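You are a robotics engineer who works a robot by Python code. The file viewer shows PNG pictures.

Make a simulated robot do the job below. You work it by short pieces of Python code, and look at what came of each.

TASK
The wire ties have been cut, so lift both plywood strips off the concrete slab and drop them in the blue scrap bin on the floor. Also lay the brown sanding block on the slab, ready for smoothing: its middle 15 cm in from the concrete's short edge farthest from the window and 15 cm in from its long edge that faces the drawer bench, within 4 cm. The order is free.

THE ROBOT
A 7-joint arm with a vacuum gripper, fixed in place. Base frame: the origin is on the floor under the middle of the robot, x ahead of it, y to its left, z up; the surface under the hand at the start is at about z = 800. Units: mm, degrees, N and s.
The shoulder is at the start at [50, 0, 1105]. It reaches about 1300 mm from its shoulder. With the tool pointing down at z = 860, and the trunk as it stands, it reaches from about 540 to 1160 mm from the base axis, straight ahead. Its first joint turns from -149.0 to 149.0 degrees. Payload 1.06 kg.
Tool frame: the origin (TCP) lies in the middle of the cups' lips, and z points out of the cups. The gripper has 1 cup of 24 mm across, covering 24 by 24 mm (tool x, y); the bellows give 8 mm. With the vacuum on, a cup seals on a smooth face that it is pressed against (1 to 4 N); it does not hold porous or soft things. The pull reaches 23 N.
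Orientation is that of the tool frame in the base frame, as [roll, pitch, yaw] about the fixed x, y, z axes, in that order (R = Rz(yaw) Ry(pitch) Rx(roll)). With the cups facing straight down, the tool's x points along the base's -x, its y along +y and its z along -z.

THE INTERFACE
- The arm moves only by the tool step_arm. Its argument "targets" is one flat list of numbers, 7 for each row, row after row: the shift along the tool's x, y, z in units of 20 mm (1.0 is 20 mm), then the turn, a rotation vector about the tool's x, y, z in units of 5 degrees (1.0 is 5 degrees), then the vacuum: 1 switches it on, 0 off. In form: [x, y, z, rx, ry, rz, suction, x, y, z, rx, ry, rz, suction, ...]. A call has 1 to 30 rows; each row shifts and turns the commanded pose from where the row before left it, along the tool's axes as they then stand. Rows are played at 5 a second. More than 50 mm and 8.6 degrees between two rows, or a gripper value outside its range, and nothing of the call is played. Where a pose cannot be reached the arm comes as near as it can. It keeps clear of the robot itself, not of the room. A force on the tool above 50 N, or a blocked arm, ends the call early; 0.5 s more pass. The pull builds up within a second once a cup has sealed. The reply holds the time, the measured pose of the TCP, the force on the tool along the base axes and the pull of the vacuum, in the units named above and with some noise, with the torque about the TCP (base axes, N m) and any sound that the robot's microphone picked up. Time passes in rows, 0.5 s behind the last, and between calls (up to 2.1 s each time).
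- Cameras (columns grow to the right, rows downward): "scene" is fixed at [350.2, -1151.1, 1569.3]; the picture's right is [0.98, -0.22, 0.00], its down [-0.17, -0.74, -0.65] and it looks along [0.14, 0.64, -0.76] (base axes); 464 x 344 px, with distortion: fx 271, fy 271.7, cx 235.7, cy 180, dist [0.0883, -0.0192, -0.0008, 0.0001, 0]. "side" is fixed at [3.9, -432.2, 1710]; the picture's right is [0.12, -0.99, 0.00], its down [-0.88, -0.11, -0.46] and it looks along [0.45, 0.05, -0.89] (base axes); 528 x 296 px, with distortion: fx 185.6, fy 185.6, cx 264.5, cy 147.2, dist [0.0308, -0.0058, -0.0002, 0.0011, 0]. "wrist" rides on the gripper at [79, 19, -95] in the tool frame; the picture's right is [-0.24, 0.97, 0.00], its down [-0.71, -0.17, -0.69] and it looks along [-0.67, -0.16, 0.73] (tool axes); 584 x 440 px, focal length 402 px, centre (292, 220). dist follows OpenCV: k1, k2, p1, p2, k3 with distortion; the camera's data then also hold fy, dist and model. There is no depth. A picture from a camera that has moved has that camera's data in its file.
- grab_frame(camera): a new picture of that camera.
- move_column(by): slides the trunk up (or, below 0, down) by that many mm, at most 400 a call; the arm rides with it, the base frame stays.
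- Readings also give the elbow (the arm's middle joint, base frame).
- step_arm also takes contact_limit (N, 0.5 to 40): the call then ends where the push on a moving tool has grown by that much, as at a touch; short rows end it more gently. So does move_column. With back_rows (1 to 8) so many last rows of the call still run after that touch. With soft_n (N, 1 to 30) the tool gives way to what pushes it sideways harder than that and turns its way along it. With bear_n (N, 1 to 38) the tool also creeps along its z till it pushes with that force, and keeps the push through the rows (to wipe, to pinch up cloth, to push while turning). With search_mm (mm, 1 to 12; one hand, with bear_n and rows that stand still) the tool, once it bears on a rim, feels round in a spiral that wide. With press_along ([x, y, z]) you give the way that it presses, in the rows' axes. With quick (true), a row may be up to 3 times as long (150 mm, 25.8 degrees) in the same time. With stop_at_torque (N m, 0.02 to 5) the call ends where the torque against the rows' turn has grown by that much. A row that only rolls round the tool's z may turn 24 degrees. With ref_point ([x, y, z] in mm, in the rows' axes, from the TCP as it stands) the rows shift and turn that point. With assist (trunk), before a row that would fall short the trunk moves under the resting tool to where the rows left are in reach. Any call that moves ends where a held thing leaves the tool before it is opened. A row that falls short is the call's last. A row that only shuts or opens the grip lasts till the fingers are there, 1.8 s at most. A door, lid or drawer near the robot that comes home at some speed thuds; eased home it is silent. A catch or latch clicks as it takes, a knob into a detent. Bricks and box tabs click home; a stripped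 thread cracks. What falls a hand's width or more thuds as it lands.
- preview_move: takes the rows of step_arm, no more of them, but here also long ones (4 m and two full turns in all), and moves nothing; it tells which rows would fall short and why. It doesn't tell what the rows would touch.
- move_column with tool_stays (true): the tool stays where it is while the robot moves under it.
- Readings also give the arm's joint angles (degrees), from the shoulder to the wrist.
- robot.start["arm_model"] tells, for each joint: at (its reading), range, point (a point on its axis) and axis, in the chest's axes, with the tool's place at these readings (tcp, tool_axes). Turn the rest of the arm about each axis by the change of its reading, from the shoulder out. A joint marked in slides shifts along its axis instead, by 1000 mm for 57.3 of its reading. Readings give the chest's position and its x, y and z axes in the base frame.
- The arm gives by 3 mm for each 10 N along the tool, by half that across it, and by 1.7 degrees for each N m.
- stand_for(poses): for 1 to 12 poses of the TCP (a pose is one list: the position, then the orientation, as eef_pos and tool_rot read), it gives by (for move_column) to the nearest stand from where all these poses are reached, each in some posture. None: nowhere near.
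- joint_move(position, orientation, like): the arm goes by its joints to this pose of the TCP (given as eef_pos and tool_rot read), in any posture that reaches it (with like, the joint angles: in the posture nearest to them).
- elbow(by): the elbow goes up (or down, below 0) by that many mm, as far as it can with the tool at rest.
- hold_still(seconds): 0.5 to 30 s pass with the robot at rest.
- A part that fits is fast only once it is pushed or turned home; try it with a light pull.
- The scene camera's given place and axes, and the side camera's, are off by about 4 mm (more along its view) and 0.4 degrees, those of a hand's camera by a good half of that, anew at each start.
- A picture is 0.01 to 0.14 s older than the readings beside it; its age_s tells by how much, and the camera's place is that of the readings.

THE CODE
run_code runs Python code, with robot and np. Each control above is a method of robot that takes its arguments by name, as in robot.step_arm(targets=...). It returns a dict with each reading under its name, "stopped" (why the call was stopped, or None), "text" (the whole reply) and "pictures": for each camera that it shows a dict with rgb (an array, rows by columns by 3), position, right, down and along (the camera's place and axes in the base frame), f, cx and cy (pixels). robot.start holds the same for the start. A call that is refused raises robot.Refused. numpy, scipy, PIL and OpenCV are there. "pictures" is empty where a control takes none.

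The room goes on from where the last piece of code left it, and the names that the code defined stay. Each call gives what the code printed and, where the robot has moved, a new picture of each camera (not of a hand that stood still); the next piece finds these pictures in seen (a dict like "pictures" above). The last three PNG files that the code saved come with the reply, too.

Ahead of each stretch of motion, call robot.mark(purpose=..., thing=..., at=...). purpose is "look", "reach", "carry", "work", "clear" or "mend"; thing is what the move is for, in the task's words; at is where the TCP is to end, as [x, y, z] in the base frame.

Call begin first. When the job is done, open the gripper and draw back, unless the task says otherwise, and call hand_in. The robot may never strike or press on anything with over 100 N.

Request:
begin()

```text
The code runs in /workdir/runs/start0.
t: 0.0
eef_pos: [779.2, -2.4, 1043.1]
tool_rot: [179.9, 0.0, -180.0]
force: [-0.2, -0.5, -0.3]
wrist_torque: [0.0, -0.01, -0.03]
pull: 0.0
joint angles: [0.1, 100.3, 8.6, 6.4, 0.0, -100.3, -0.1]
elbow: [681.1, -4.0, 1218.1]
trunk travel left (down, up): [-600.0, 110.0]
chest position: [1.0, 0.8, 1105.7]
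chest axes: [[1.0, 0.0, 0.0], [0.0, 1.0, 0.0], [0.0, 0.0, 1.0]]
at 0 s; pictures: scene, wrist, side
```

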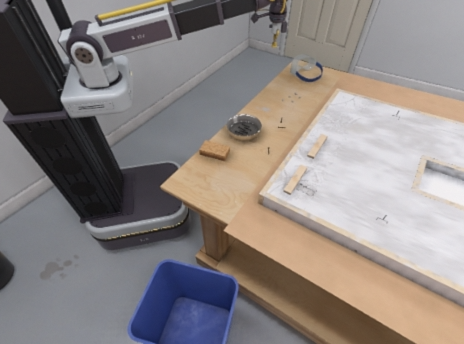

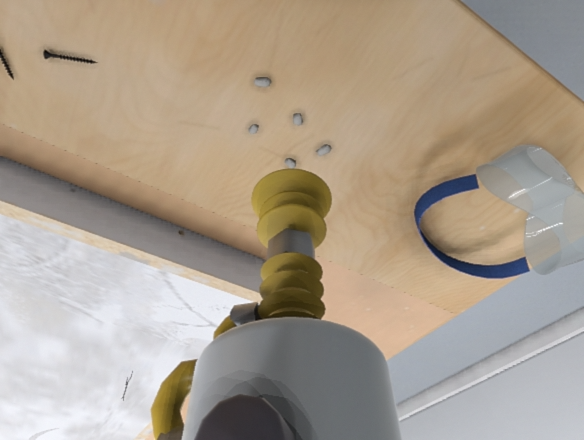

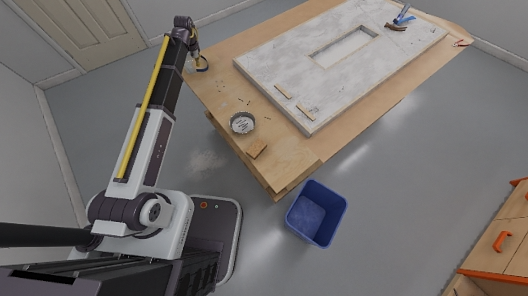

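```python
import cv2, json
from PIL import Image
st=robot.start
for k,v in st.items():
    if k!='pictures': print(k, v)
for k,p in st['pictures'].items():
    print(k,{a:b for a,b in p.items() if a!='rgb'})
def big(p,name,s=3,box=None):
    im=p['rgb'] if isinstance(p,dict) else p
    if box: im=im[box[1]:box[3],box[0]:box[2]]
    im=cv2.resize(np.asarray(im),None,fx=s,fy=s,interpolation=cv2.INTER_CUBIC)
    Image.fromarray(im).save(name)
big(st['pictures']['scene'],'a.png',3)
big(st['pictures']['side'],'b.png',3)
```

```text
stopped None
text t: 0.0
eef_pos: [779.2, -2.4, 1043.1]
tool_rot: [179.9, 0.0, -180.0]
force: [-0.2, -0.5, -0.3]
wrist_torque: [0.0, -0.01, -0.03]
pull: 0.0
joint angles: [0.1, 100.3, 8.6, 6.4, 0.0, -100.3, -0.1]
elbow: [681.1, -4.0, 1218.1]
trunk travel left (down, up): [-600.0, 110.0]
chest position: [1.0, 0.8, 1105.7]
chest axes: [[1.0, 0.0, 0.0], [0.0, 1.0, 0.0], [0.0, 0.0, 1.0]]
t 0.0
eef_pos [779.2, -2.4, 1043.1]
tool_rot [179.9, 0.0, -180.0]
force [-0.2, -0.5, -0.3]
wrist_torque [0.0, -0.01, -0.03]
pull 0.0
joint angles [0.1, 100.3, 8.6, 6.4, 0.0, -100.3, -0.1]
elbow [681.1, -4.0, 1218.1]
trunk travel left (down, up) [-600.0, 110.0]
chest position [1.0, 0.8, 1105.7]
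chest axes [[1.0, 0.0, 0.0], [0.0, 1.0, 0.0], [0.0, 0.0, 1.0]]
arm_model {'at': [0.14, 100.26, 8.56, 6.37, 0.0, -100.26, -0.13], 'range': [[-147.0, 147.0], [38.0, 138.0], [0.0, 18.0], [0.0, 18.0], [-164.0, 164.0], [-115.0, 115.0], [-172.0, 172.0]], 'point': [[50.0, 0.0, -129.9], [50.0, -0.1, 0.1], [551.2, -1.3, 90.8], [680.2, -1.6, 114.2], [680.2, -1.6, 114.2], [778.6, -1.8, 132.0], [778.6, -1.8, 67.0]], 'axis': [[0.0, 0.0, -1.0], [-0.0024, -1.0, 0.0], [0.984, -0.0024, 0.1782], [0.984, -0.0024, 0.1782], [0.984, -0.0024, 0.1782], [-0.0024, -1.0, 0.0], [0.0001, 0.0, -1.0]], 'slides': [False, False, True, True, False, False, False], 'tcp': [778.7, -1.8, -61.0], 'tool_axes': [[-1.0, 0.0001, -0.0001], [0.0001, 1.0, 0.0], [0.0001, 0.0, -1.0]]}
scene {'position': array([  350.2, -1151.1,  1569.3]), 'right': array([ 0.976 , -0.2178,  0.    ]), 'down': array([-0.165 , -0.7394, -0.6527]), 'along': array([ 0.1421,  0.637 , -0.7576]), 'f': 271.0, 'cx': 235.7, 'cy': 180.0, 'fy': 271.7, 'dist': array([ 0.0883, -0.0192, -0.0008,  0.0001,  0.    ]), 'model': 'radial', 'age_s': 0.051}
wrist {'position': array([ 698.8,   18.7, 1139.5]), 'right': array([0.2358, 0.9718, 0.0016]), 'down': array([ 0.7082, -0.1729,  0.6845]), 'along': array([ 0.6655, -0.1603, -0.7289]), 'f': 401.7, 'cx': 292.0, 'cy': 220.0, 'age_s': 0.045}
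side {'position': array([   3.9, -432.2, 1710. ]), 'right': array([ 0.1182, -0.993 ,  0.    ]), 'down': array([-0.8836, -0.1052, -0.4564]), 'along': array([ 0.4532,  0.054 , -0.8898]), 'f': 185.6, 'cx': 264.5, 'cy': 147.2, 'fy': 185.6, 'dist': array([ 0.0308, -0.0058, -0.0002,  0.0011,  0.    ]), 'model': 'radial', 'age_s': 0.064}
at 0 s; pictures: a.png, b.png
```

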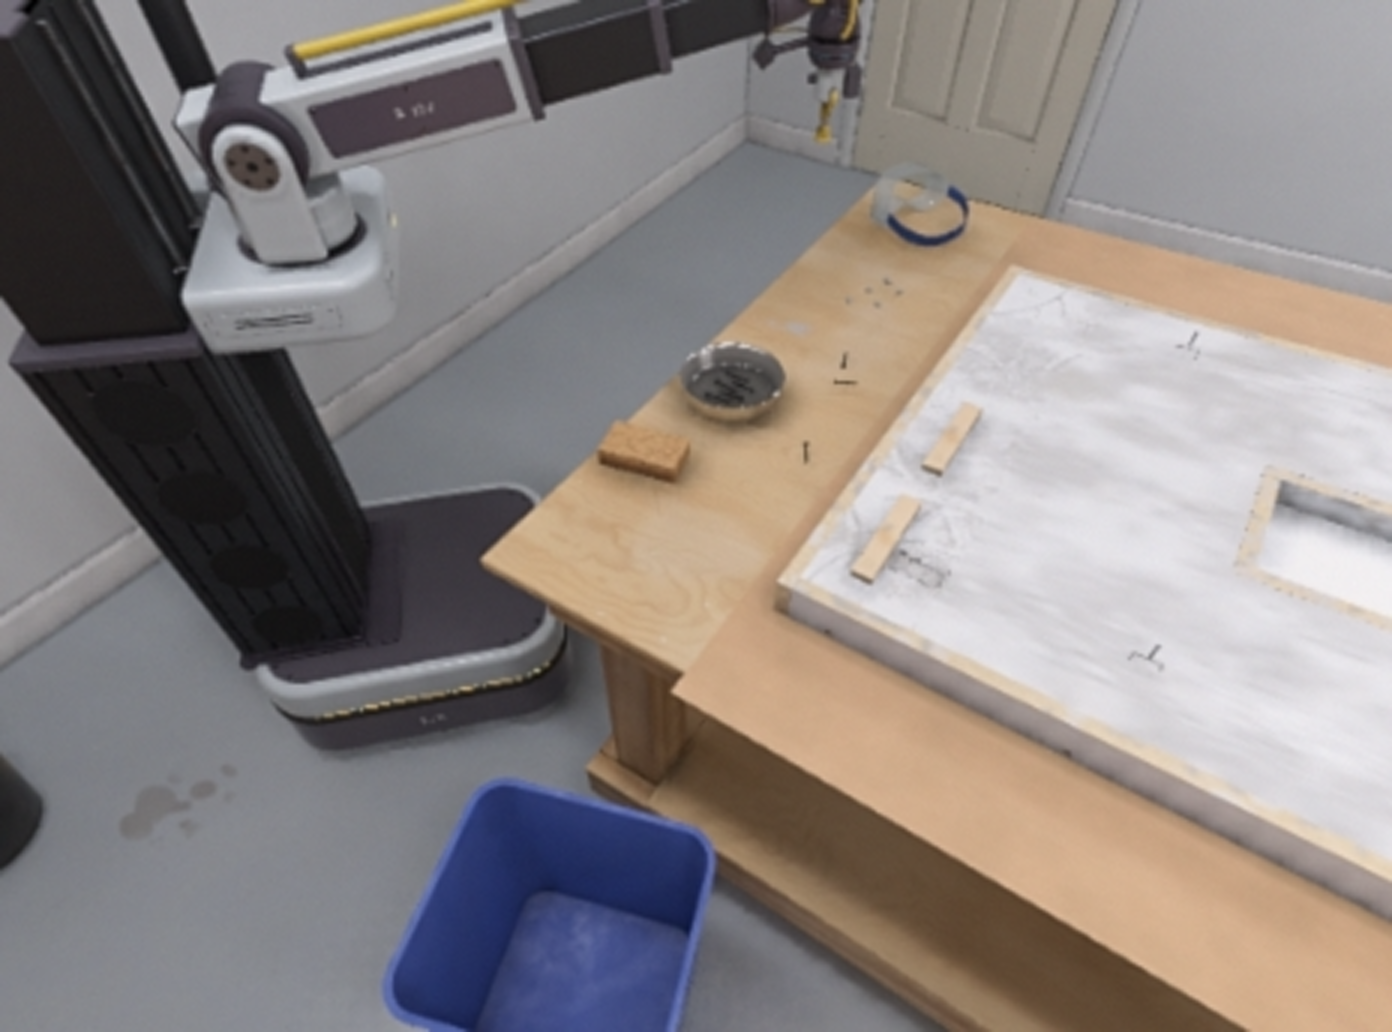

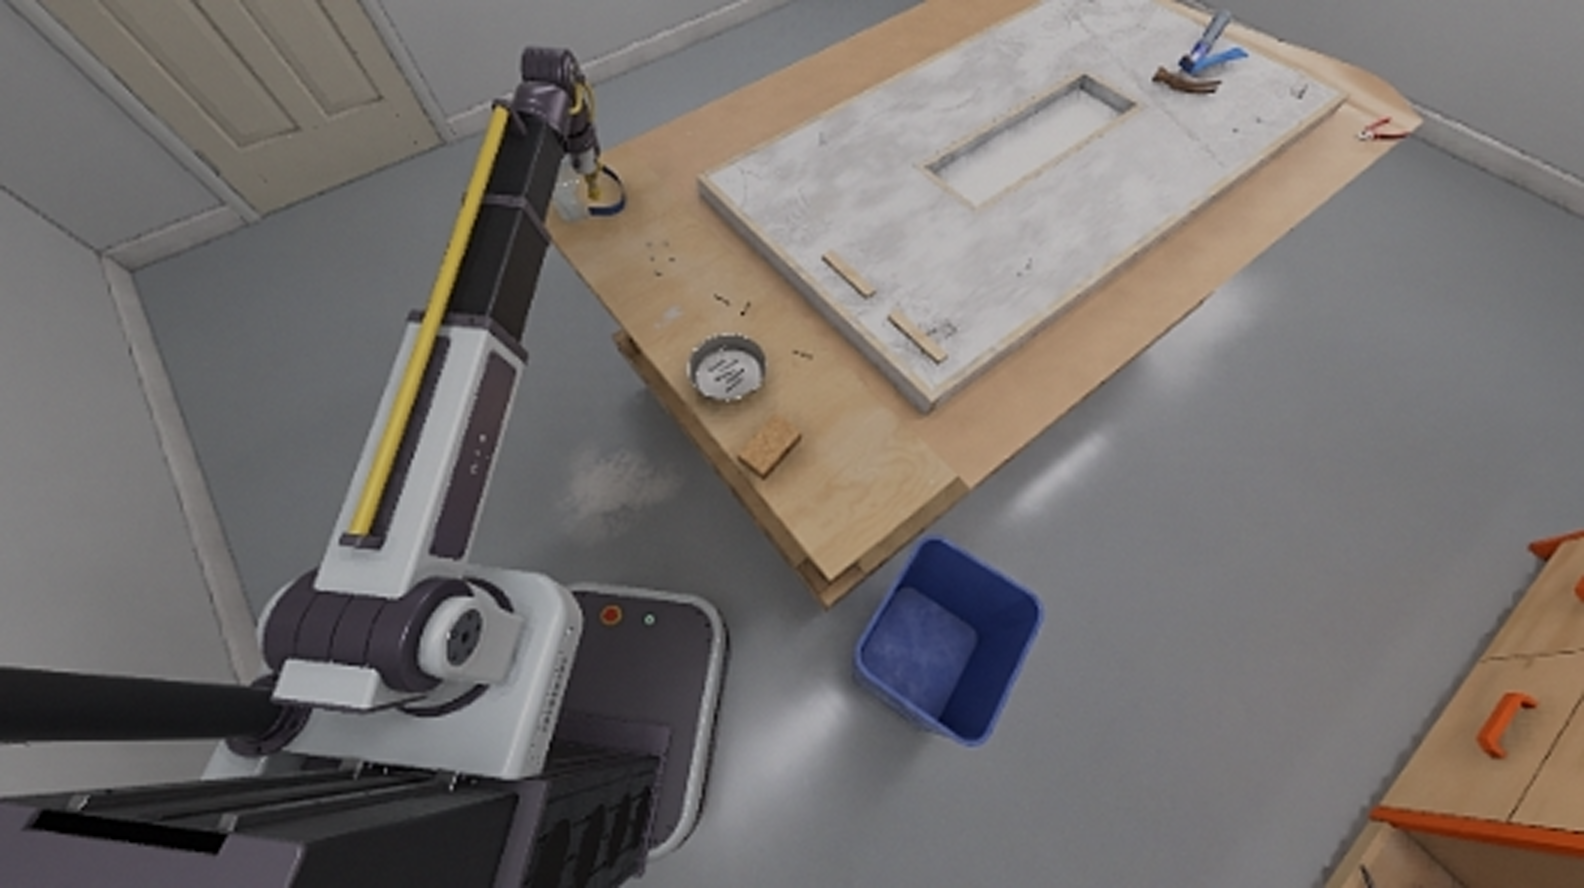

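```python
def avg(cam,n=8):
    ps=[robot.grab_frame(camera=cam)['pictures'][cam] for i in range(n)]
    p=dict(ps[-1]); p['rgb']=np.mean([q['rgb'].astype(float) for q in ps],0).round().astype(np.uint8); return p
SC=avg('scene'); SD=avg('side'); W0=avg('wrist',3)
def crop(p,name,box,s=8,step=10):
    im=p['rgb'][box[1]:box[3],box[0]:box[2]]
    im=cv2.resize(im,None,fx=s,fy=s,interpolation=cv2.INTER_CUBIC).copy()
    for u in range((box[0]//step+1)*step,box[2],step):
        x=int((u-box[0]+.5)*s); cv2.line(im,(x,0),(x,8),(255,0,0),1); cv2.putText(im,str(u),(x-12,20),0,.4,(255,0,0),1)
    for v in range((box[1]//step+1)*step,box[3],step):
        y=int((v-box[1]+.5)*s); cv2.line(im,(0,y),(8,y),(255,0,0),1); cv2.putText(im,str(v),(10,y+4),0,.4,(255,0,0),1)
    Image.fromarray(im).save(name)
crop(SC,'a.png',(190,80,360,220),8)
crop(SD,'b.png',(220,45,340,170),10)
```

```text
at 0 s; pictures: a.png, b.png
```

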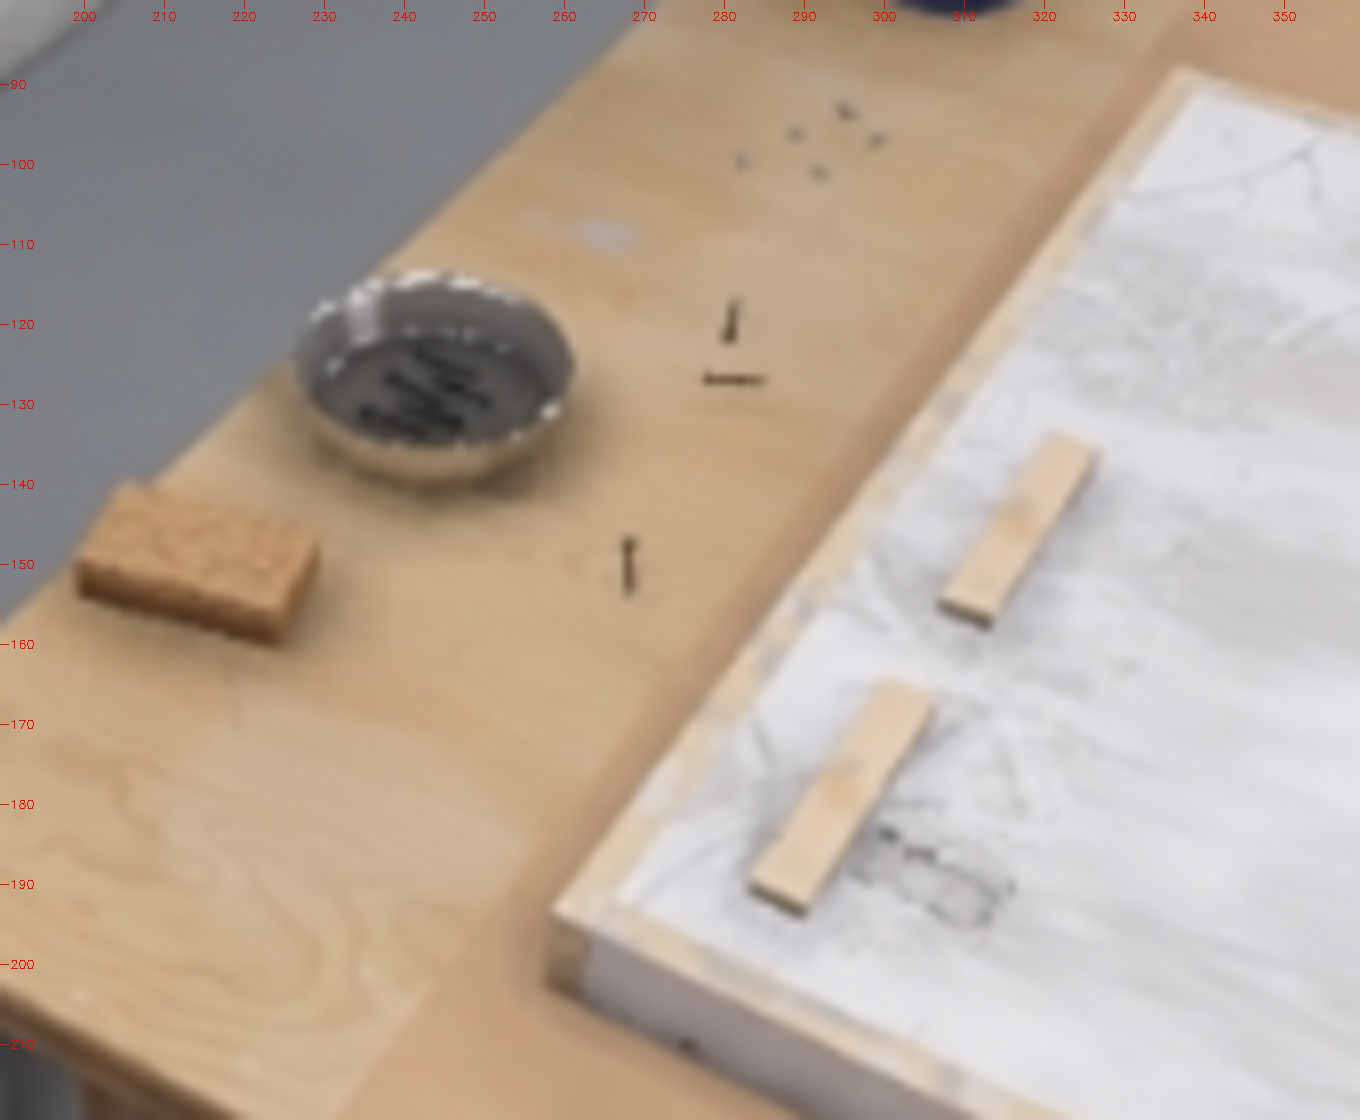

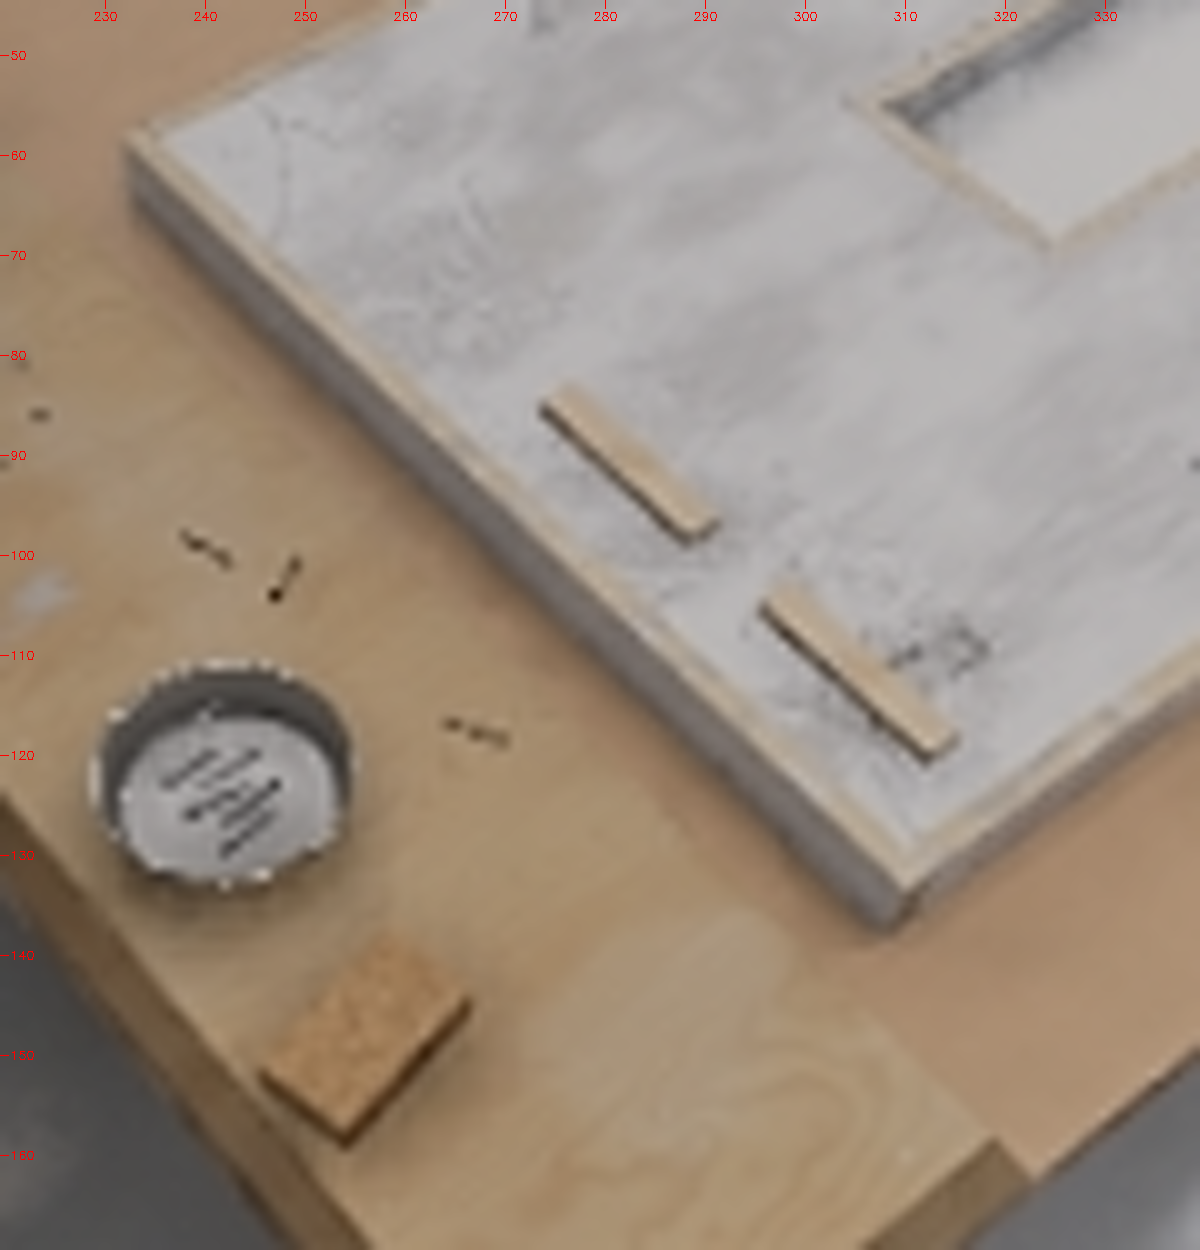

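```python
from scipy.spatial.transform import Rotation as Ro
def KD(p):
    K=np.array([[p['f'],0,p['cx']],[0,p.get('fy',p['f']),p['cy']],[0,0,1.]]); return K,np.array(p.get('dist',np.zeros(5)),float)
def ray(p,uv):
    K,D=KD(p); x,y=cv2.undistortPoints(np.array([[uv]],float),K,D)[0,0]
    d=x*np.array(p['right'])+y*np.array(p['down'])+np.array(p['along']); return np.array(p['position'],float),d/np.linalg.norm(d)
def onz(p,uv,z):
    o,d=ray(p,uv); return o+d*(z-o[2])/d[2]
def proj(p,X):
    K,D=KD(p); R=np.array([p['right'],p['down'],p['along']]); Xc=(np.atleast_2d(X)-p['position'])@R.T
    return cv2.projectPoints(Xc,np.zeros(3),np.zeros(3),K,D)[0][:,0]
def tri(*obs):
    A=np.zeros((3,3));b=np.zeros(3);rs=[ray(p,uv) for p,uv in obs]
    for o,d in rs:
        M=np.eye(3)-np.outer(d,d);A+=M;b+=M@o
    X=np.linalg.solve(A,b); return X,[float(np.linalg.norm(np.cross(X-o,d)).round(1)) for o,d in rs]
a=lambda x,y:(190+x/8-.5,80+y/8-.5)
b=lambda x,y:(220+x/10-.5,45+y/10-.5)
np.set_printoptions(precision=1,suppress=True)
pts={'slabC out':(a(552,907),b(908,890)),'slabC in':(a(613,898),b(910,848)),'slabD out':(a(1178,66),b(122,143)),'slabD in':(a(1195,92),b(158,140)),
's1 a':(a(1056,430),b(541,402)),'s1 b':(a(1099,452),b(572,381)),'s1 c':(a(990,620),b(718,517)),'s1 d':(a(938,597),b(688,537)),
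's2 a':(a(884,676),b(760,599)),'s2 b':(a(939,697),b(790,577)),'s2 c':(a(803,906),b(960,733)),'s2 d':(a(748,880),b(928,756)),
'blk a':(a(122,482),b(261,1069)),'blk b':(a(320,540),b(390,928)),'blk c':(a(281,615),b(472,997)),'blk d':(a(75,563),b(343,1130)),
'screw':(a(629,567),b(476,733)),'screw2':(a(733,380),b(286,580)),'screw3':(a(732,322),b(206,549)),
'tabcorner':((483/3-.5,561/3-.5),(829/3-.5,580/3-.5)),
'cut1':((1270/3-.5,467/3-.5),b(845,100)),'cut2':((1236/3-.5,569/3-.5),b(1055,258)),
}
for k,(u,v) in pts.items(): print(k,*tri((SC,u),(SD,v)))
print(proj(SC,[779.2,-2.4,1043.1])*3+1.5,proj(SD,[779.2,-2.4,1043.1])*3+1.5)
crop(SC,'a.png',(115,245,255,344),8)
crop(SD,'b.png',(265,160,365,260),10)
crop(SD,'c.png',(340,0,528,120),7)
```

```text
slabC out [ 550.5 -616.4  849.6] [3.0, 3.0]
slabC in [ 577.2 -617.2  849.7] [3.3, 3.3]
slabD out [1091.2  -76.3  846.7] [1.0, 1.0]
slabD in [1092.  -101.6  847.1] [4.0, 4.0]
s1 a [ 875.6 -385.2  857.7] [1.6, 1.6]
s1 b [ 892.2 -403.3  857.5] [4.0, 4.0]
s1 c [ 795.  -500.   854.8] [4.0, 4.0]
s1 d [ 775.5 -482.9  857.4] [3.6, 3.6]
s2 a [ 731.6 -527.3  859.3] [4.0, 4.0]
s2 b [ 751.2 -544.1  858. ] [3.8, 3.8]
s2 c [ 651.6 -642.8  856.3] [3.9, 3.9]
s2 d [ 633.6 -625.1  856.8] [3.8, 3.8]
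blk a [ 414.5 -283.3  826.8] [2.5, 2.5]
blk b [ 508.9 -339.7  820.6] [4.8, 4.8]
blk c [ 476.6 -388.3  817.5] [1.5, 1.5]
blk d [ 384.8 -331.7  822. ] [4.6, 4.6]
screw [ 664.9 -369.7  796.1] [3.2, 3.2]
screw2 [ 765.4 -238.3  798.1] [3.5, 3.5]
screw3 [ 784.2 -184.1  795.9] [4.8, 4.8]
tabcorner [ 222.7 -463.8  790.6] [5.1, 5.1]
cut1 [1197.6 -567.4  839.2] [4.1, 4.1]
cut2 [1051.4 -707.1  845. ] [2.9, 2.9]
[[826.2 138.1]] [[600.8 196. ]]
at 0 s; pictures: a.png, b.png, c.png
```

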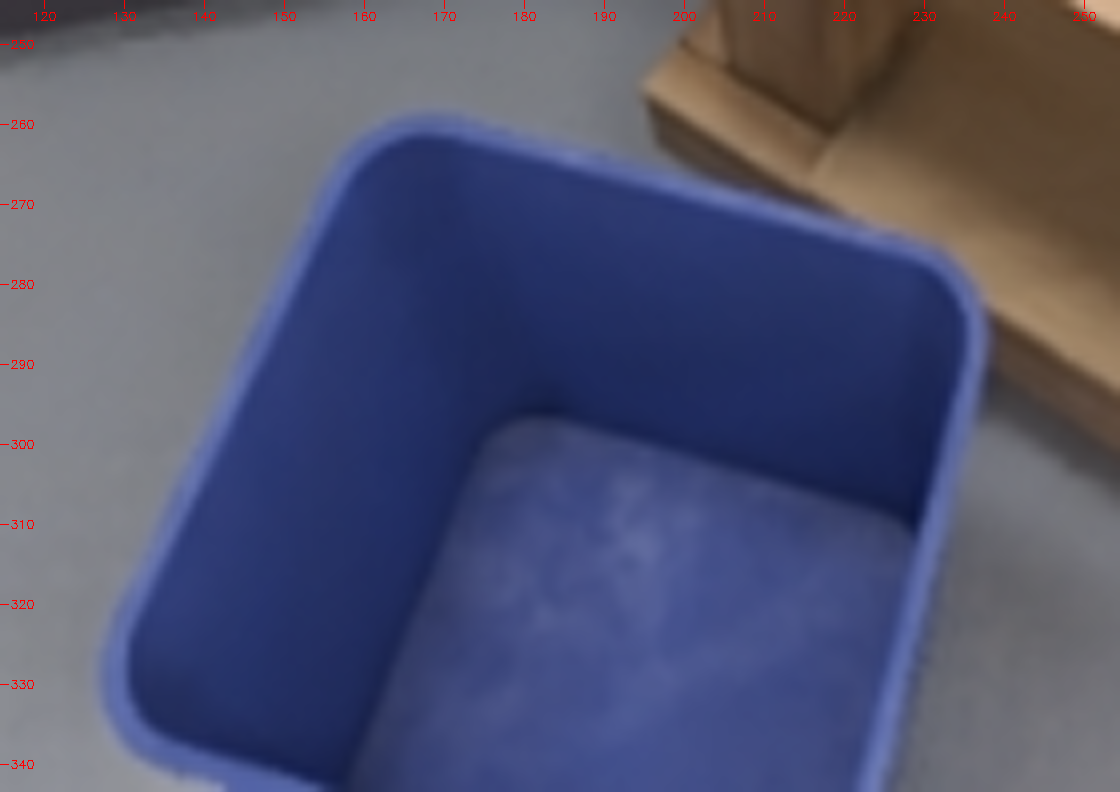

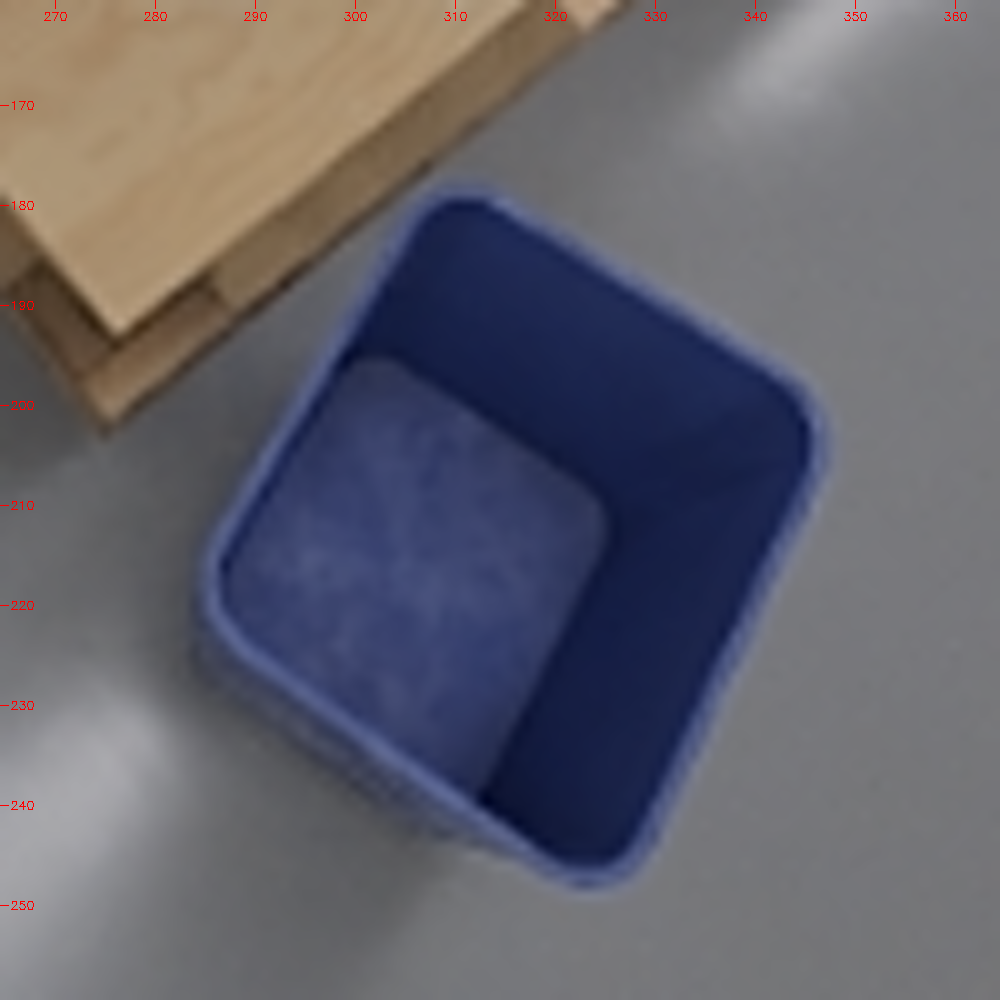

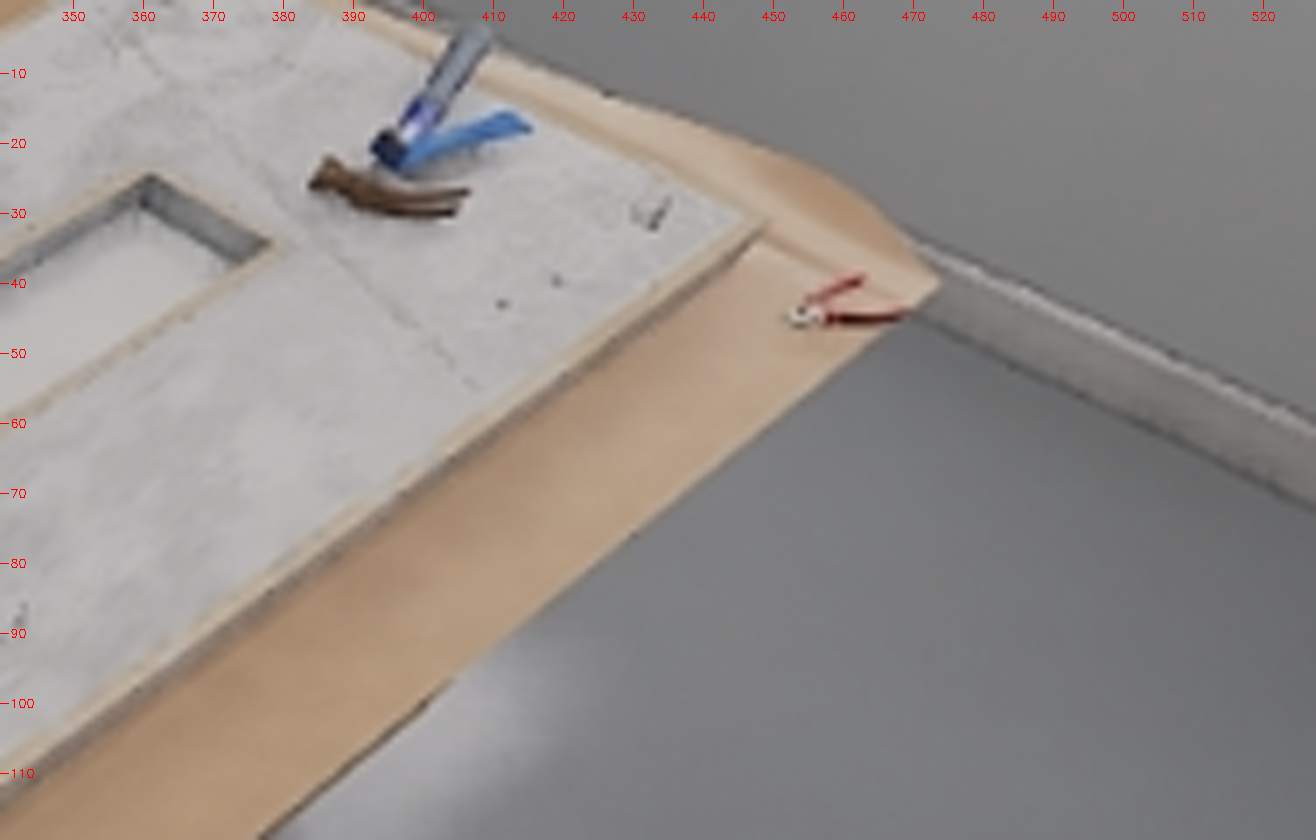

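```python
a2=lambda x,y:(115+x/8-.5,245+y/8-.5)
b2=lambda x,y:(265+x/10-.5,160+y/10-.5)
for k,(u,v) in {'A':(a2(395,130),b2(212,605)),'B':(a2(965,280),b2(455,190)),'C':(a2(125,735),b2(600,880))}.items(): print(k,*tri((SC,u),(SD,v)))
def topview(p,z,x0,x1,y0,y1,res=1.):
    xs=np.arange(x1,x0,-res); ys=np.arange(y1,y0,-res)
    X,Y=np.meshgrid(xs,ys,indexing='ij')
    P=np.stack([X.ravel(),Y.ravel(),np.full(X.size,z)],1)
    uv=proj(p,P).reshape(*X.shape,2).astype(np.float32)
    return cv2.remap(p['rgb'],uv[...,0],uv[...,1],cv2.INTER_CUBIC)
def grid(im,x1,y1,res,step=100):
    im=im.copy()
    for x in np.arange(np.floor(x1/step)*step,x1-im.shape[0]*res,-step):
        r=int(round((x1-x)/res)); cv2.line(im,(0,r),(im.shape[1],r),(255,255,0),1); cv2.putText(im,str(int(x)),(2,r-2),0,.4,(255,0,0),1)
    for y in np.arange(np.floor(y1/step)*step,y1-im.shape[1]*res,-step):
        c=int(round((y1-y)/res)); cv2.line(im,(c,0),(c,im.shape[0]),(255,255,0),1); cv2.putText(im,str(int(y)),(c+2,12),0,.4,(255,0,0),1)
    return im
rows=[]
for z in (300,360,420):
    t=(topview(SC,z,-50,550,-1100,-500,1.2)*.5+topview(SD,z,-50,550,-1100,-500,1.2)*.5).astype(np.uint8)
    rows.append(grid(t,550,-500,1.2))
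Image.fromarray(np.hstack(rows)).save('a.png')
Image.fromarray(np.hstack([grid(topview(p,800,100,1100,-1000,0,1.4),1100,0,1.4) for p in (SC,SD)])).save('b.png')
```

```text
A [ 151.7 -556.8  389.2] [3.0, 3.0]
B [ 450.  -713.8  400.4] [6.0, 6.0]
C [  17.8 -816.1  363.7] [9.6, 9.6]
at 0 s; pictures: a.png, b.png
```

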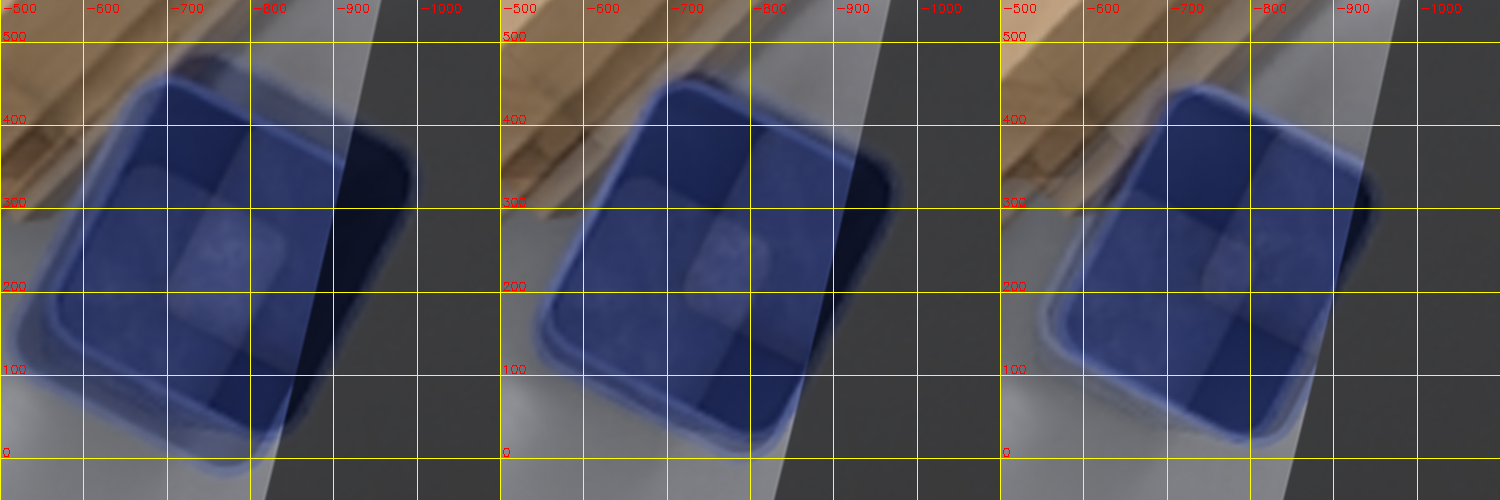

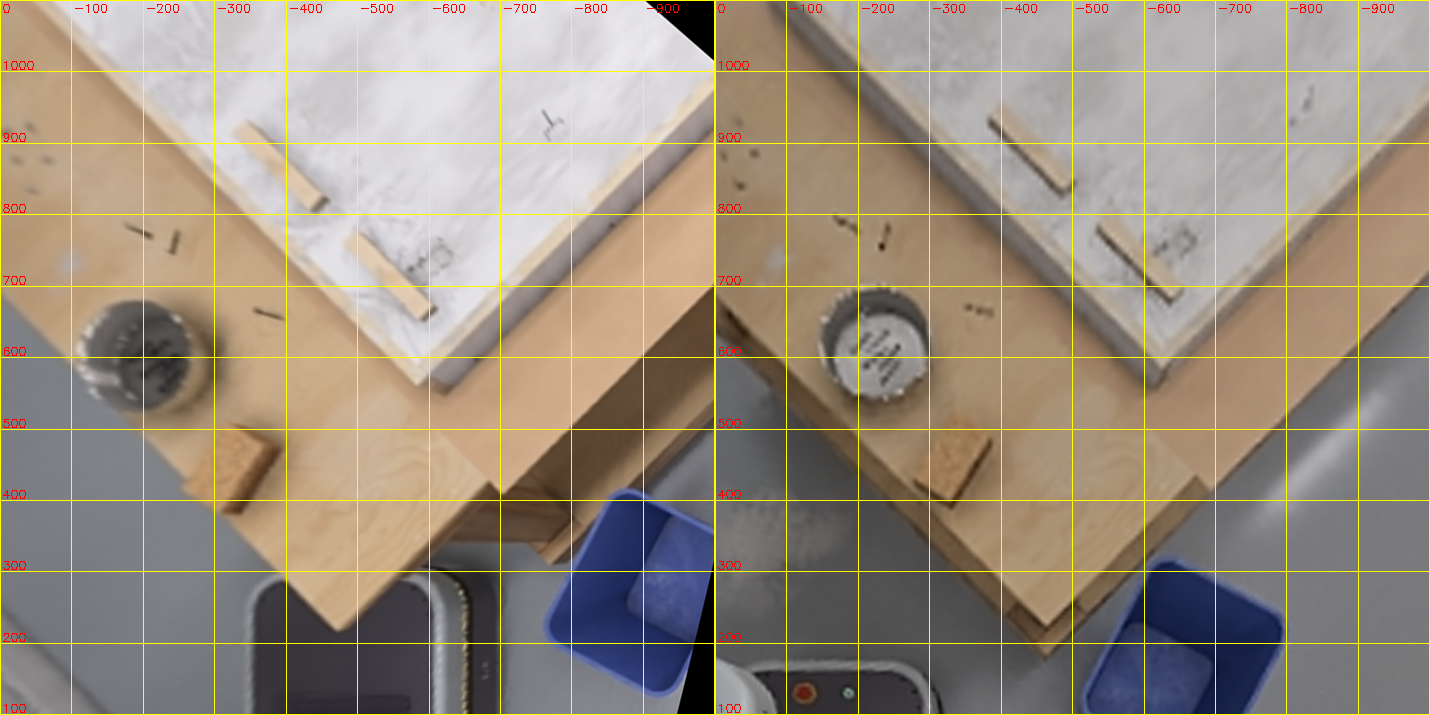

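```python
for i in range(4):
    r=robot.grab_frame(camera='wrist'); p=r['pictures']['wrist']
    print({k:v for k,v in r.items() if k not in('pictures','text')}, p['position'])
print(r['text'])
crop(W0,'a.png',(230,140,350,270),8)
for pose in ([834,-443,858,180,0,-121.5],[692,-585,858,180,0,-121.5],[180,-748,470,180,0,-170],[446,-336,825,180,0,-180],[789,-617,875,180,0,-180]):
    print(robot.stand_for(poses=[pose]))
```

```text
{'stopped': None, 'taken': ''} [ 698.8   18.7 1139.5]
{'stopped': None, 'taken': ''} [ 698.8   18.7 1139.5]
{'stopped': None, 'taken': ''} [ 698.8   18.7 1139.5]
{'stopped': None, 'taken': ''} [ 698.8   18.7 1139.5]
taken
{'stopped': None, 'text': 'by: 0.0', 'by': 0.0, 'pictures': {}}
{'stopped': None, 'text': 'by: 0.0', 'by': 0.0, 'pictures': {}}
{'stopped': None, 'text': 'by: 0.0', 'by': 0.0, 'pictures': {}}
{'stopped': None, 'text': 'by: 0.0', 'by': 0.0, 'pictures': {}}
{'stopped': None, 'text': 'by: 0.0', 'by': 0.0, 'pictures': {}}
at 0 s; pictures: scene, wrist, side, a.png
```

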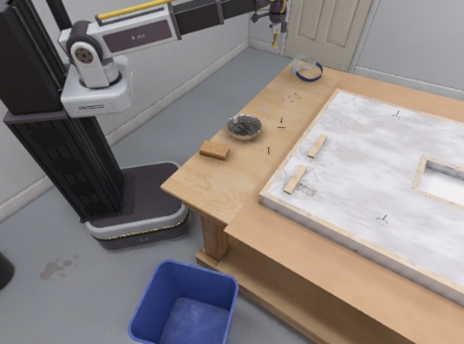

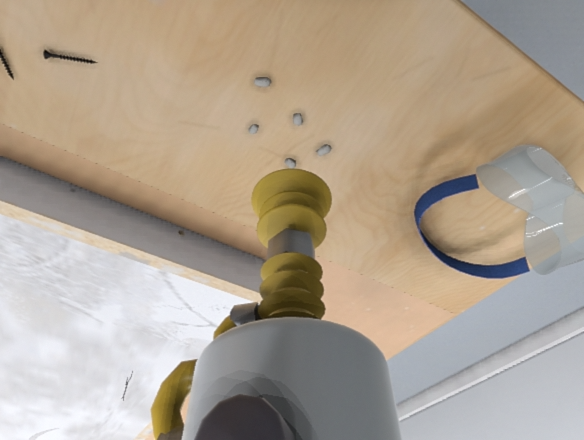

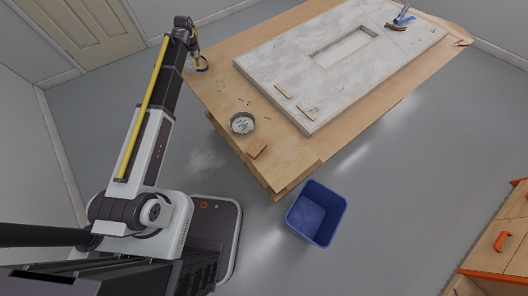

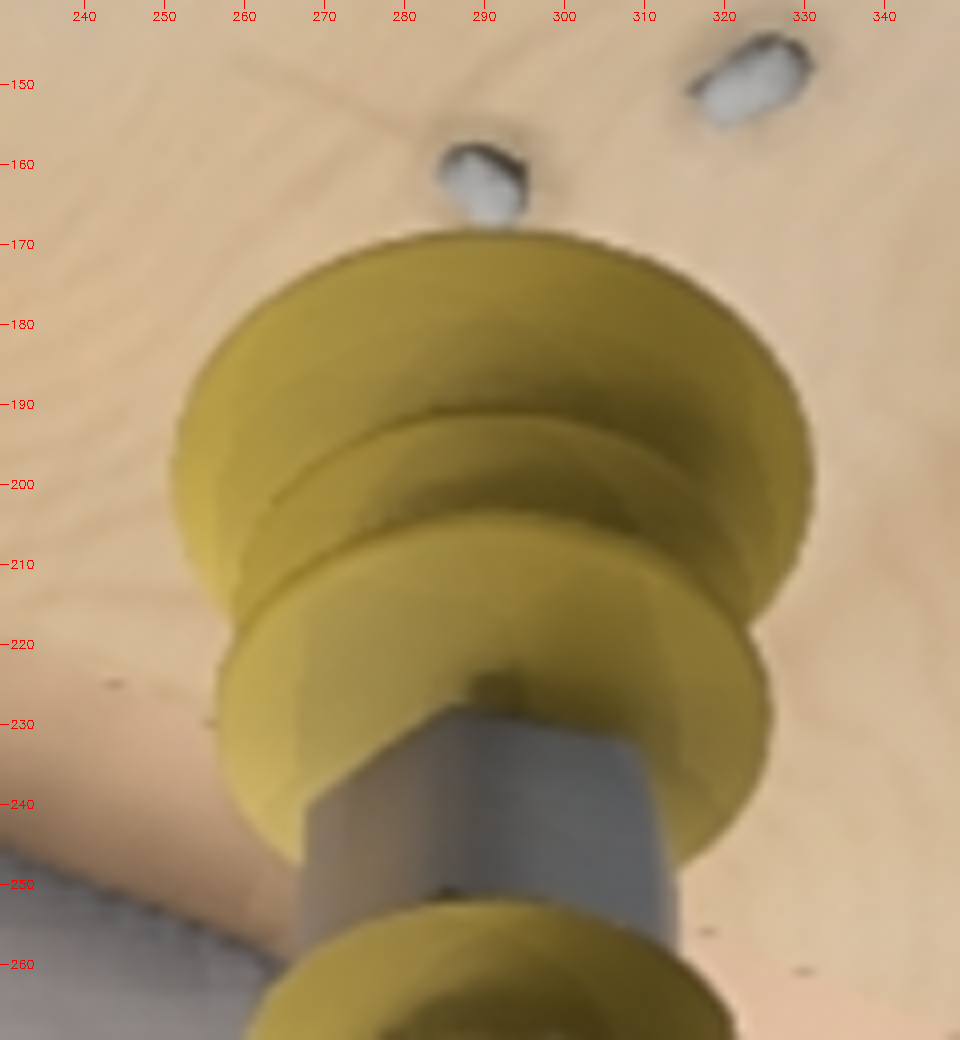

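```python
from scipy.interpolate import PchipInterpolator, CubicSpline
def Rd(yaw): return Ro.from_euler('xyz',[180,0,yaw],degrees=True)
CMD={'p':np.array([779.0,-1.5,1044.0]),'R':Rd(-180),'yaw':-180.}
LAST=[st]
def mkrows(way,vac,vmax=45.,wmax=8.,p0=None,R0=None,yaw0=None,ease=True):
    # way: list of (x,y,z,yaw); smooth curve from the commanded pose
    p0=CMD['p'] if p0 is None else p0; R0=CMD['R'] if R0 is None else R0; yaw0=CMD['yaw'] if yaw0 is None else yaw0
    W=np.array([[*p0,yaw0]]+[list(w) for w in way],float)
    cost=lambda D:np.maximum(np.linalg.norm(D[:,:3],axis=1)/vmax,np.abs(D[:,3])/wmax)
    s=np.r_[0,np.cumsum(cost(np.diff(W,axis=0)))]
    C=PchipInterpolator(s,W)(np.linspace(0,s[-1],600)) if len(W)>2 else np.linspace(W[0],W[1],600)
    L=np.r_[0,np.cumsum(cost(np.diff(C,axis=0)))]
    n=max(1,int(np.ceil(L[-1])))
    while True:
        v=np.ones(n)
        if ease: 
            for i,f in enumerate((.35,.7)):
                if i<n: v[i]=min(v[i],f); v[-1-i]=min(v[-1-i],f)
        if v.sum()>=L[-1]: break
        n+=1
    t=np.cumsum(v)/v.sum()*L[-1]
    Q=np.stack([np.interp(t,L,C[:,i]) for i in range(4)],1)
    rows=[];p=p0.copy();R=R0
    for q in Q:
        Rn=Rd(q[3]); rows.append([*(R.inv().apply(q[:3]-p)/20),*((R.inv()*Rn).as_rotvec(degrees=True)/5),vac]); p=q[:3];R=Rn
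    return rows,Q
def show(r):
    print({k:r.get(k) for k in('t','stopped','eef_pos','tool_rot','force','pull','joint angles','elbow','chest position')})
    ex=[l for l in r['text'].split('\n') if not l.startswith(('t:','eef_pos','tool_rot','force:','wrist_torque','pull','joint angles','elbow','trunk travel','chest'))]
    if ex: print(ex)
def play(rows,Q,**kw):
    assert len(rows)<=30,len(rows)
    r=robot.step_arm(targets=[float(x) for x in np.ravel(rows)],**kw); LAST[0]=r; show(r)
    if r['stopped']: CMD['p']=np.array(r['eef_pos'],float)
    else: CMD['p']=Q[-1,:3].copy()
    CMD['yaw']=Q[-1,3]; CMD['R']=Rd(Q[-1,3])
    return r
def go(way,vac,vmax=45.,wmax=8.,ease=True,**kw):
    rows,Q=mkrows(way,vac,vmax,wmax,ease=ease); return play(rows,Q,**kw)
def prev(rows): print(robot.preview_move(targets=[float(x) for x in np.ravel(rows)])['text'])
S1=np.array([834.5,-443]); S2=np.array([692,-585.])
way=[(815,-260,1000,-145),(S1[0],S1[1],900,-121.5)]
rows,Q=mkrows(way,0); print(Q); prev(rows)
robot.mark(purpose='reach',thing='plywood strip',at=[S1[0],S1[1],858])
r=play(rows,Q)
W1=avg('wrist',3); print(W1['position'])
big(W1,'a.png',2)
```

```text
[[ 781.3  -16.3 1043.8 -177.9]
 [ 785.8  -46.  1042.3 -173.9]
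 [ 792.   -88.2 1037.9 -168.1]
 [ 798.  -130.1 1031.1 -162.4]
 [ 803.8 -171.7 1022.5 -156.7]
 [ 809.2 -213.1 1012.5 -151.2]
 [ 814.3 -254.3 1001.6 -145.8]
 [ 819.1 -294.8  988.3 -140.4]
 [ 823.5 -333.6  970.6 -135.4]
 [ 827.5 -370.7  949.5 -130.6]
 [ 831.1 -406.5  926.2 -126.1]
 [ 833.4 -430.9  908.9 -123. ]
 [ 834.5 -443.   900.  -121.5]]
every row is in reach
{'t': 3.1, 'stopped': None, 'eef_pos': [834.8, -442.9, 901.6], 'tool_rot': [179.9, 0.2, -121.3], 'force': [0.2, 0.1, 0.1], 'pull': 0.0, 'joint angles': [29.5, 89.3, 13.0, 11.1, 0.2, -89.4, -88.1], 'elbow': [748.1, -392.4, 1096.5], 'chest position': [1.0, 0.8, 1105.7]}
["joints allow a turn about the tool's z of: [260.0, -80.0]"]
[ 777.2 -499.9  994.9]
at 3 s; pictures: scene, wrist, side, a.png
```

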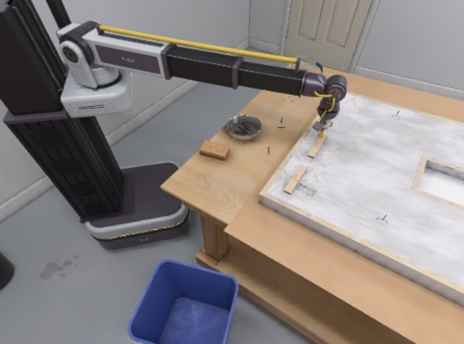

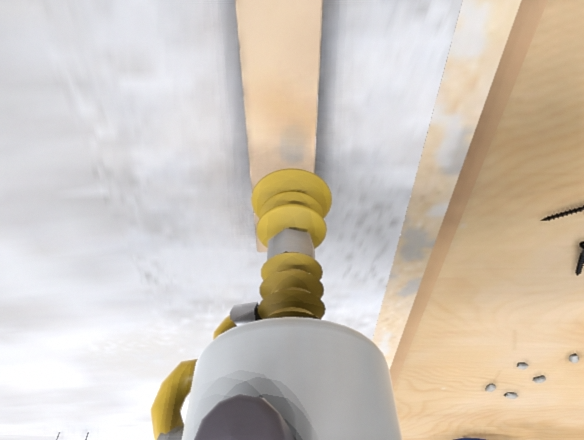

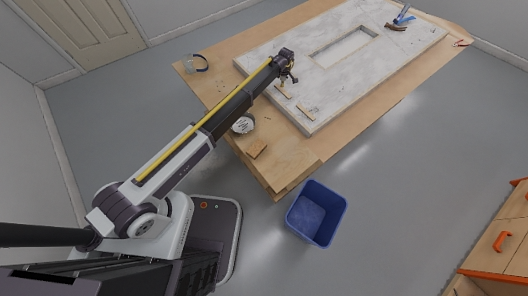

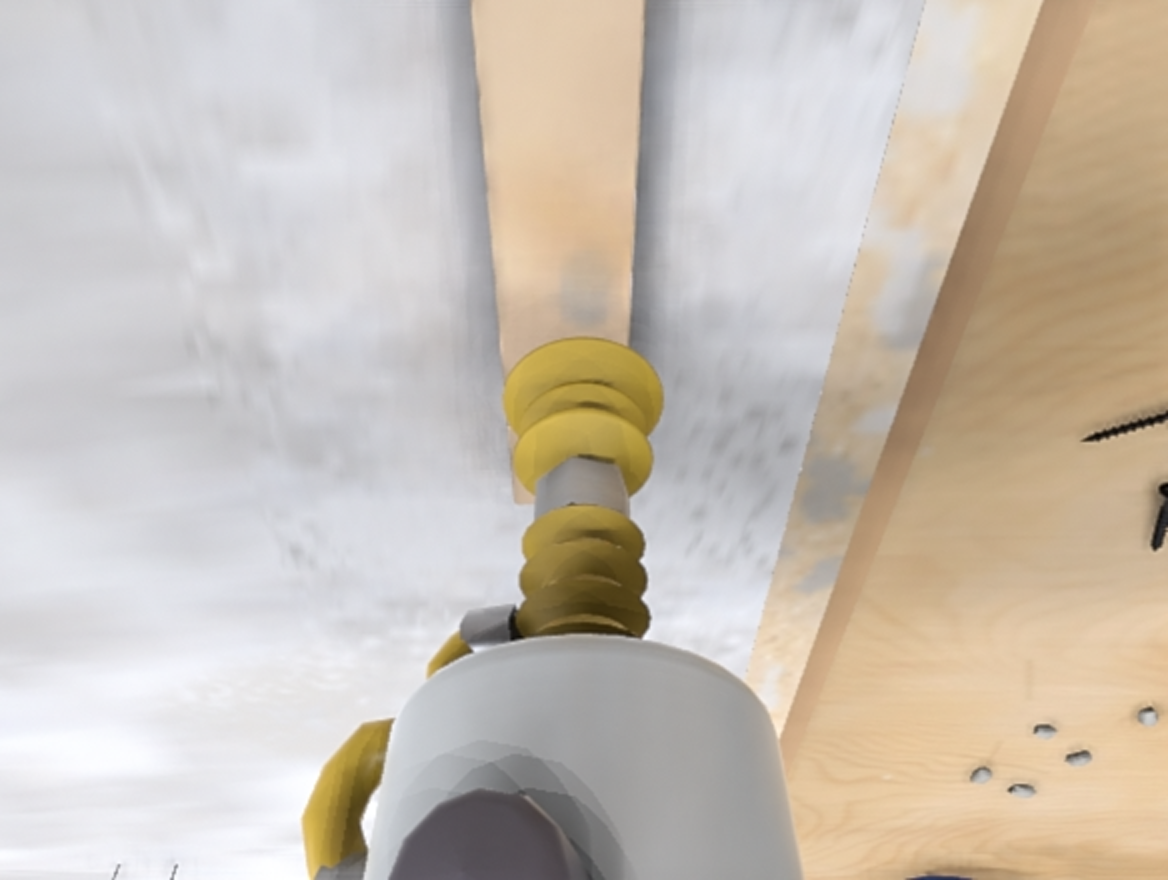

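```python
def tcp_from_cam(p):
    # tool pose from the wrist camera's data
    Rc=np.array([p['right'],p['down'],p['along']]).T
    Rt=Rc@RCT.T
    return np.array(p['position'])-Rt@OFF,Rt
RCT=Rd(-180).as_matrix().T@np.array([W0['right'],W0['down'],W0['along']]).T
OFF=np.array([79,19,-95.])
def edges(p,vs):
    im=p['rgb'].astype(float); s=im[...,0]-im[...,2]; out=[]
    for v in vs:
        row=s[v-1:v+2].mean(0); m=row>22; u=int(np.argmax(np.convolve(m[220:360],np.ones(41),'same')))+220
        l=u
        while m[l-1]: l-=1
        h=u
        while m[h+1]: h+=1
        out.append((v,l-.5,h+.5))
    return out
ua=np.array([1,1,0])/2**.5; ub=np.array([1,-1,0])/2**.5
T,Rt=tcp_from_cam(W1); print(T,proj(W1,T), Ro.from_matrix(Rt).as_euler('xyz',degrees=True))
o,d=ray(W1,(291,198)); cup=o+d*((T-o)@d); print('cup',cup,(cup-T)@ub)
for v,l,h in edges(W1,range(5,165,20)):
    A=onz(W1,(l,v),858);B=onz(W1,(h,v),858); M=(A+B)/2
    print(v,l,h,round(np.linalg.norm(A-B),1),'along',round((M-cup)@ua,1),'across',round((M-cup)@ub,1))
print('far end',(onz(W1,(258,251),858)-cup)@ua)
w=lambda x,y:(x/2-.5,y/2-.5)
print('concrete edge',[ (onz(W1,w(*q),849)@ub).round(1) for q in((922,5),(845,305),(752,670))],'outer',[ (onz(W1,w(*q),849)@ub).round(1) for q in((1042,5),(925,330),(785,735))], np.array([577.2,-617.2,0])@ub)
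print(tri((W1,w(980,774)),(W0,(253,128))),tri((W1,w(1147,716)),(W0,(262,81))),tri((W1,w(1021,790)),(W0,(290,162))))
print(tri((W1,(257.5,251)),(SC,a(1099,452))),tri((W1,(257.5,251)),(SD,b(572,381))))
```

```text
[ 834.5 -442.1  900. ] [[292.  201.4]] [ 180.     0.1 -121.3]
cup [ 834.2 -442.9  899.4] 0.3220419399720906
5 235.5 322.5 27.1 along -43.6 across 3.7
25 236.5 321.5 27.3 along -37.7 across 3.8
45 238.5 320.5 27.2 along -31.4 across 3.8
65 240.5 319.5 27.1 along -24.8 across 3.7
85 242.5 317.5 26.7 along -17.6 across 3.9
105 243.5 317.5 27.3 along -9.9 across 3.8
125 245.5 316.5 27.2 along -1.6 across 3.8
145 247.5 315.5 27.1 along 7.3 across 3.8
far end 69.8603197145775
concrete edge [np.float64(846.9), np.float64(846.6), np.float64(845.3)] outer [np.float64(827.1), np.float64(827.4), np.float64(826.0)] 844.5683394492123
(array([903.6, -66.9, 803. ]), [19.7, 19.7]) (array([841.3, -42.1, 800.1]), [0.9, 0.9]) (array([916.3, -36. , 814.5]), [2.6, 2.6])
(array([ 884.4, -413.3,  866.3]), [3.1, 3.1]) (array([ 899.6, -402.5,  854.6]), [0.9, 0.9])
at 3 s; pictures: none, as the robot has not moved
```

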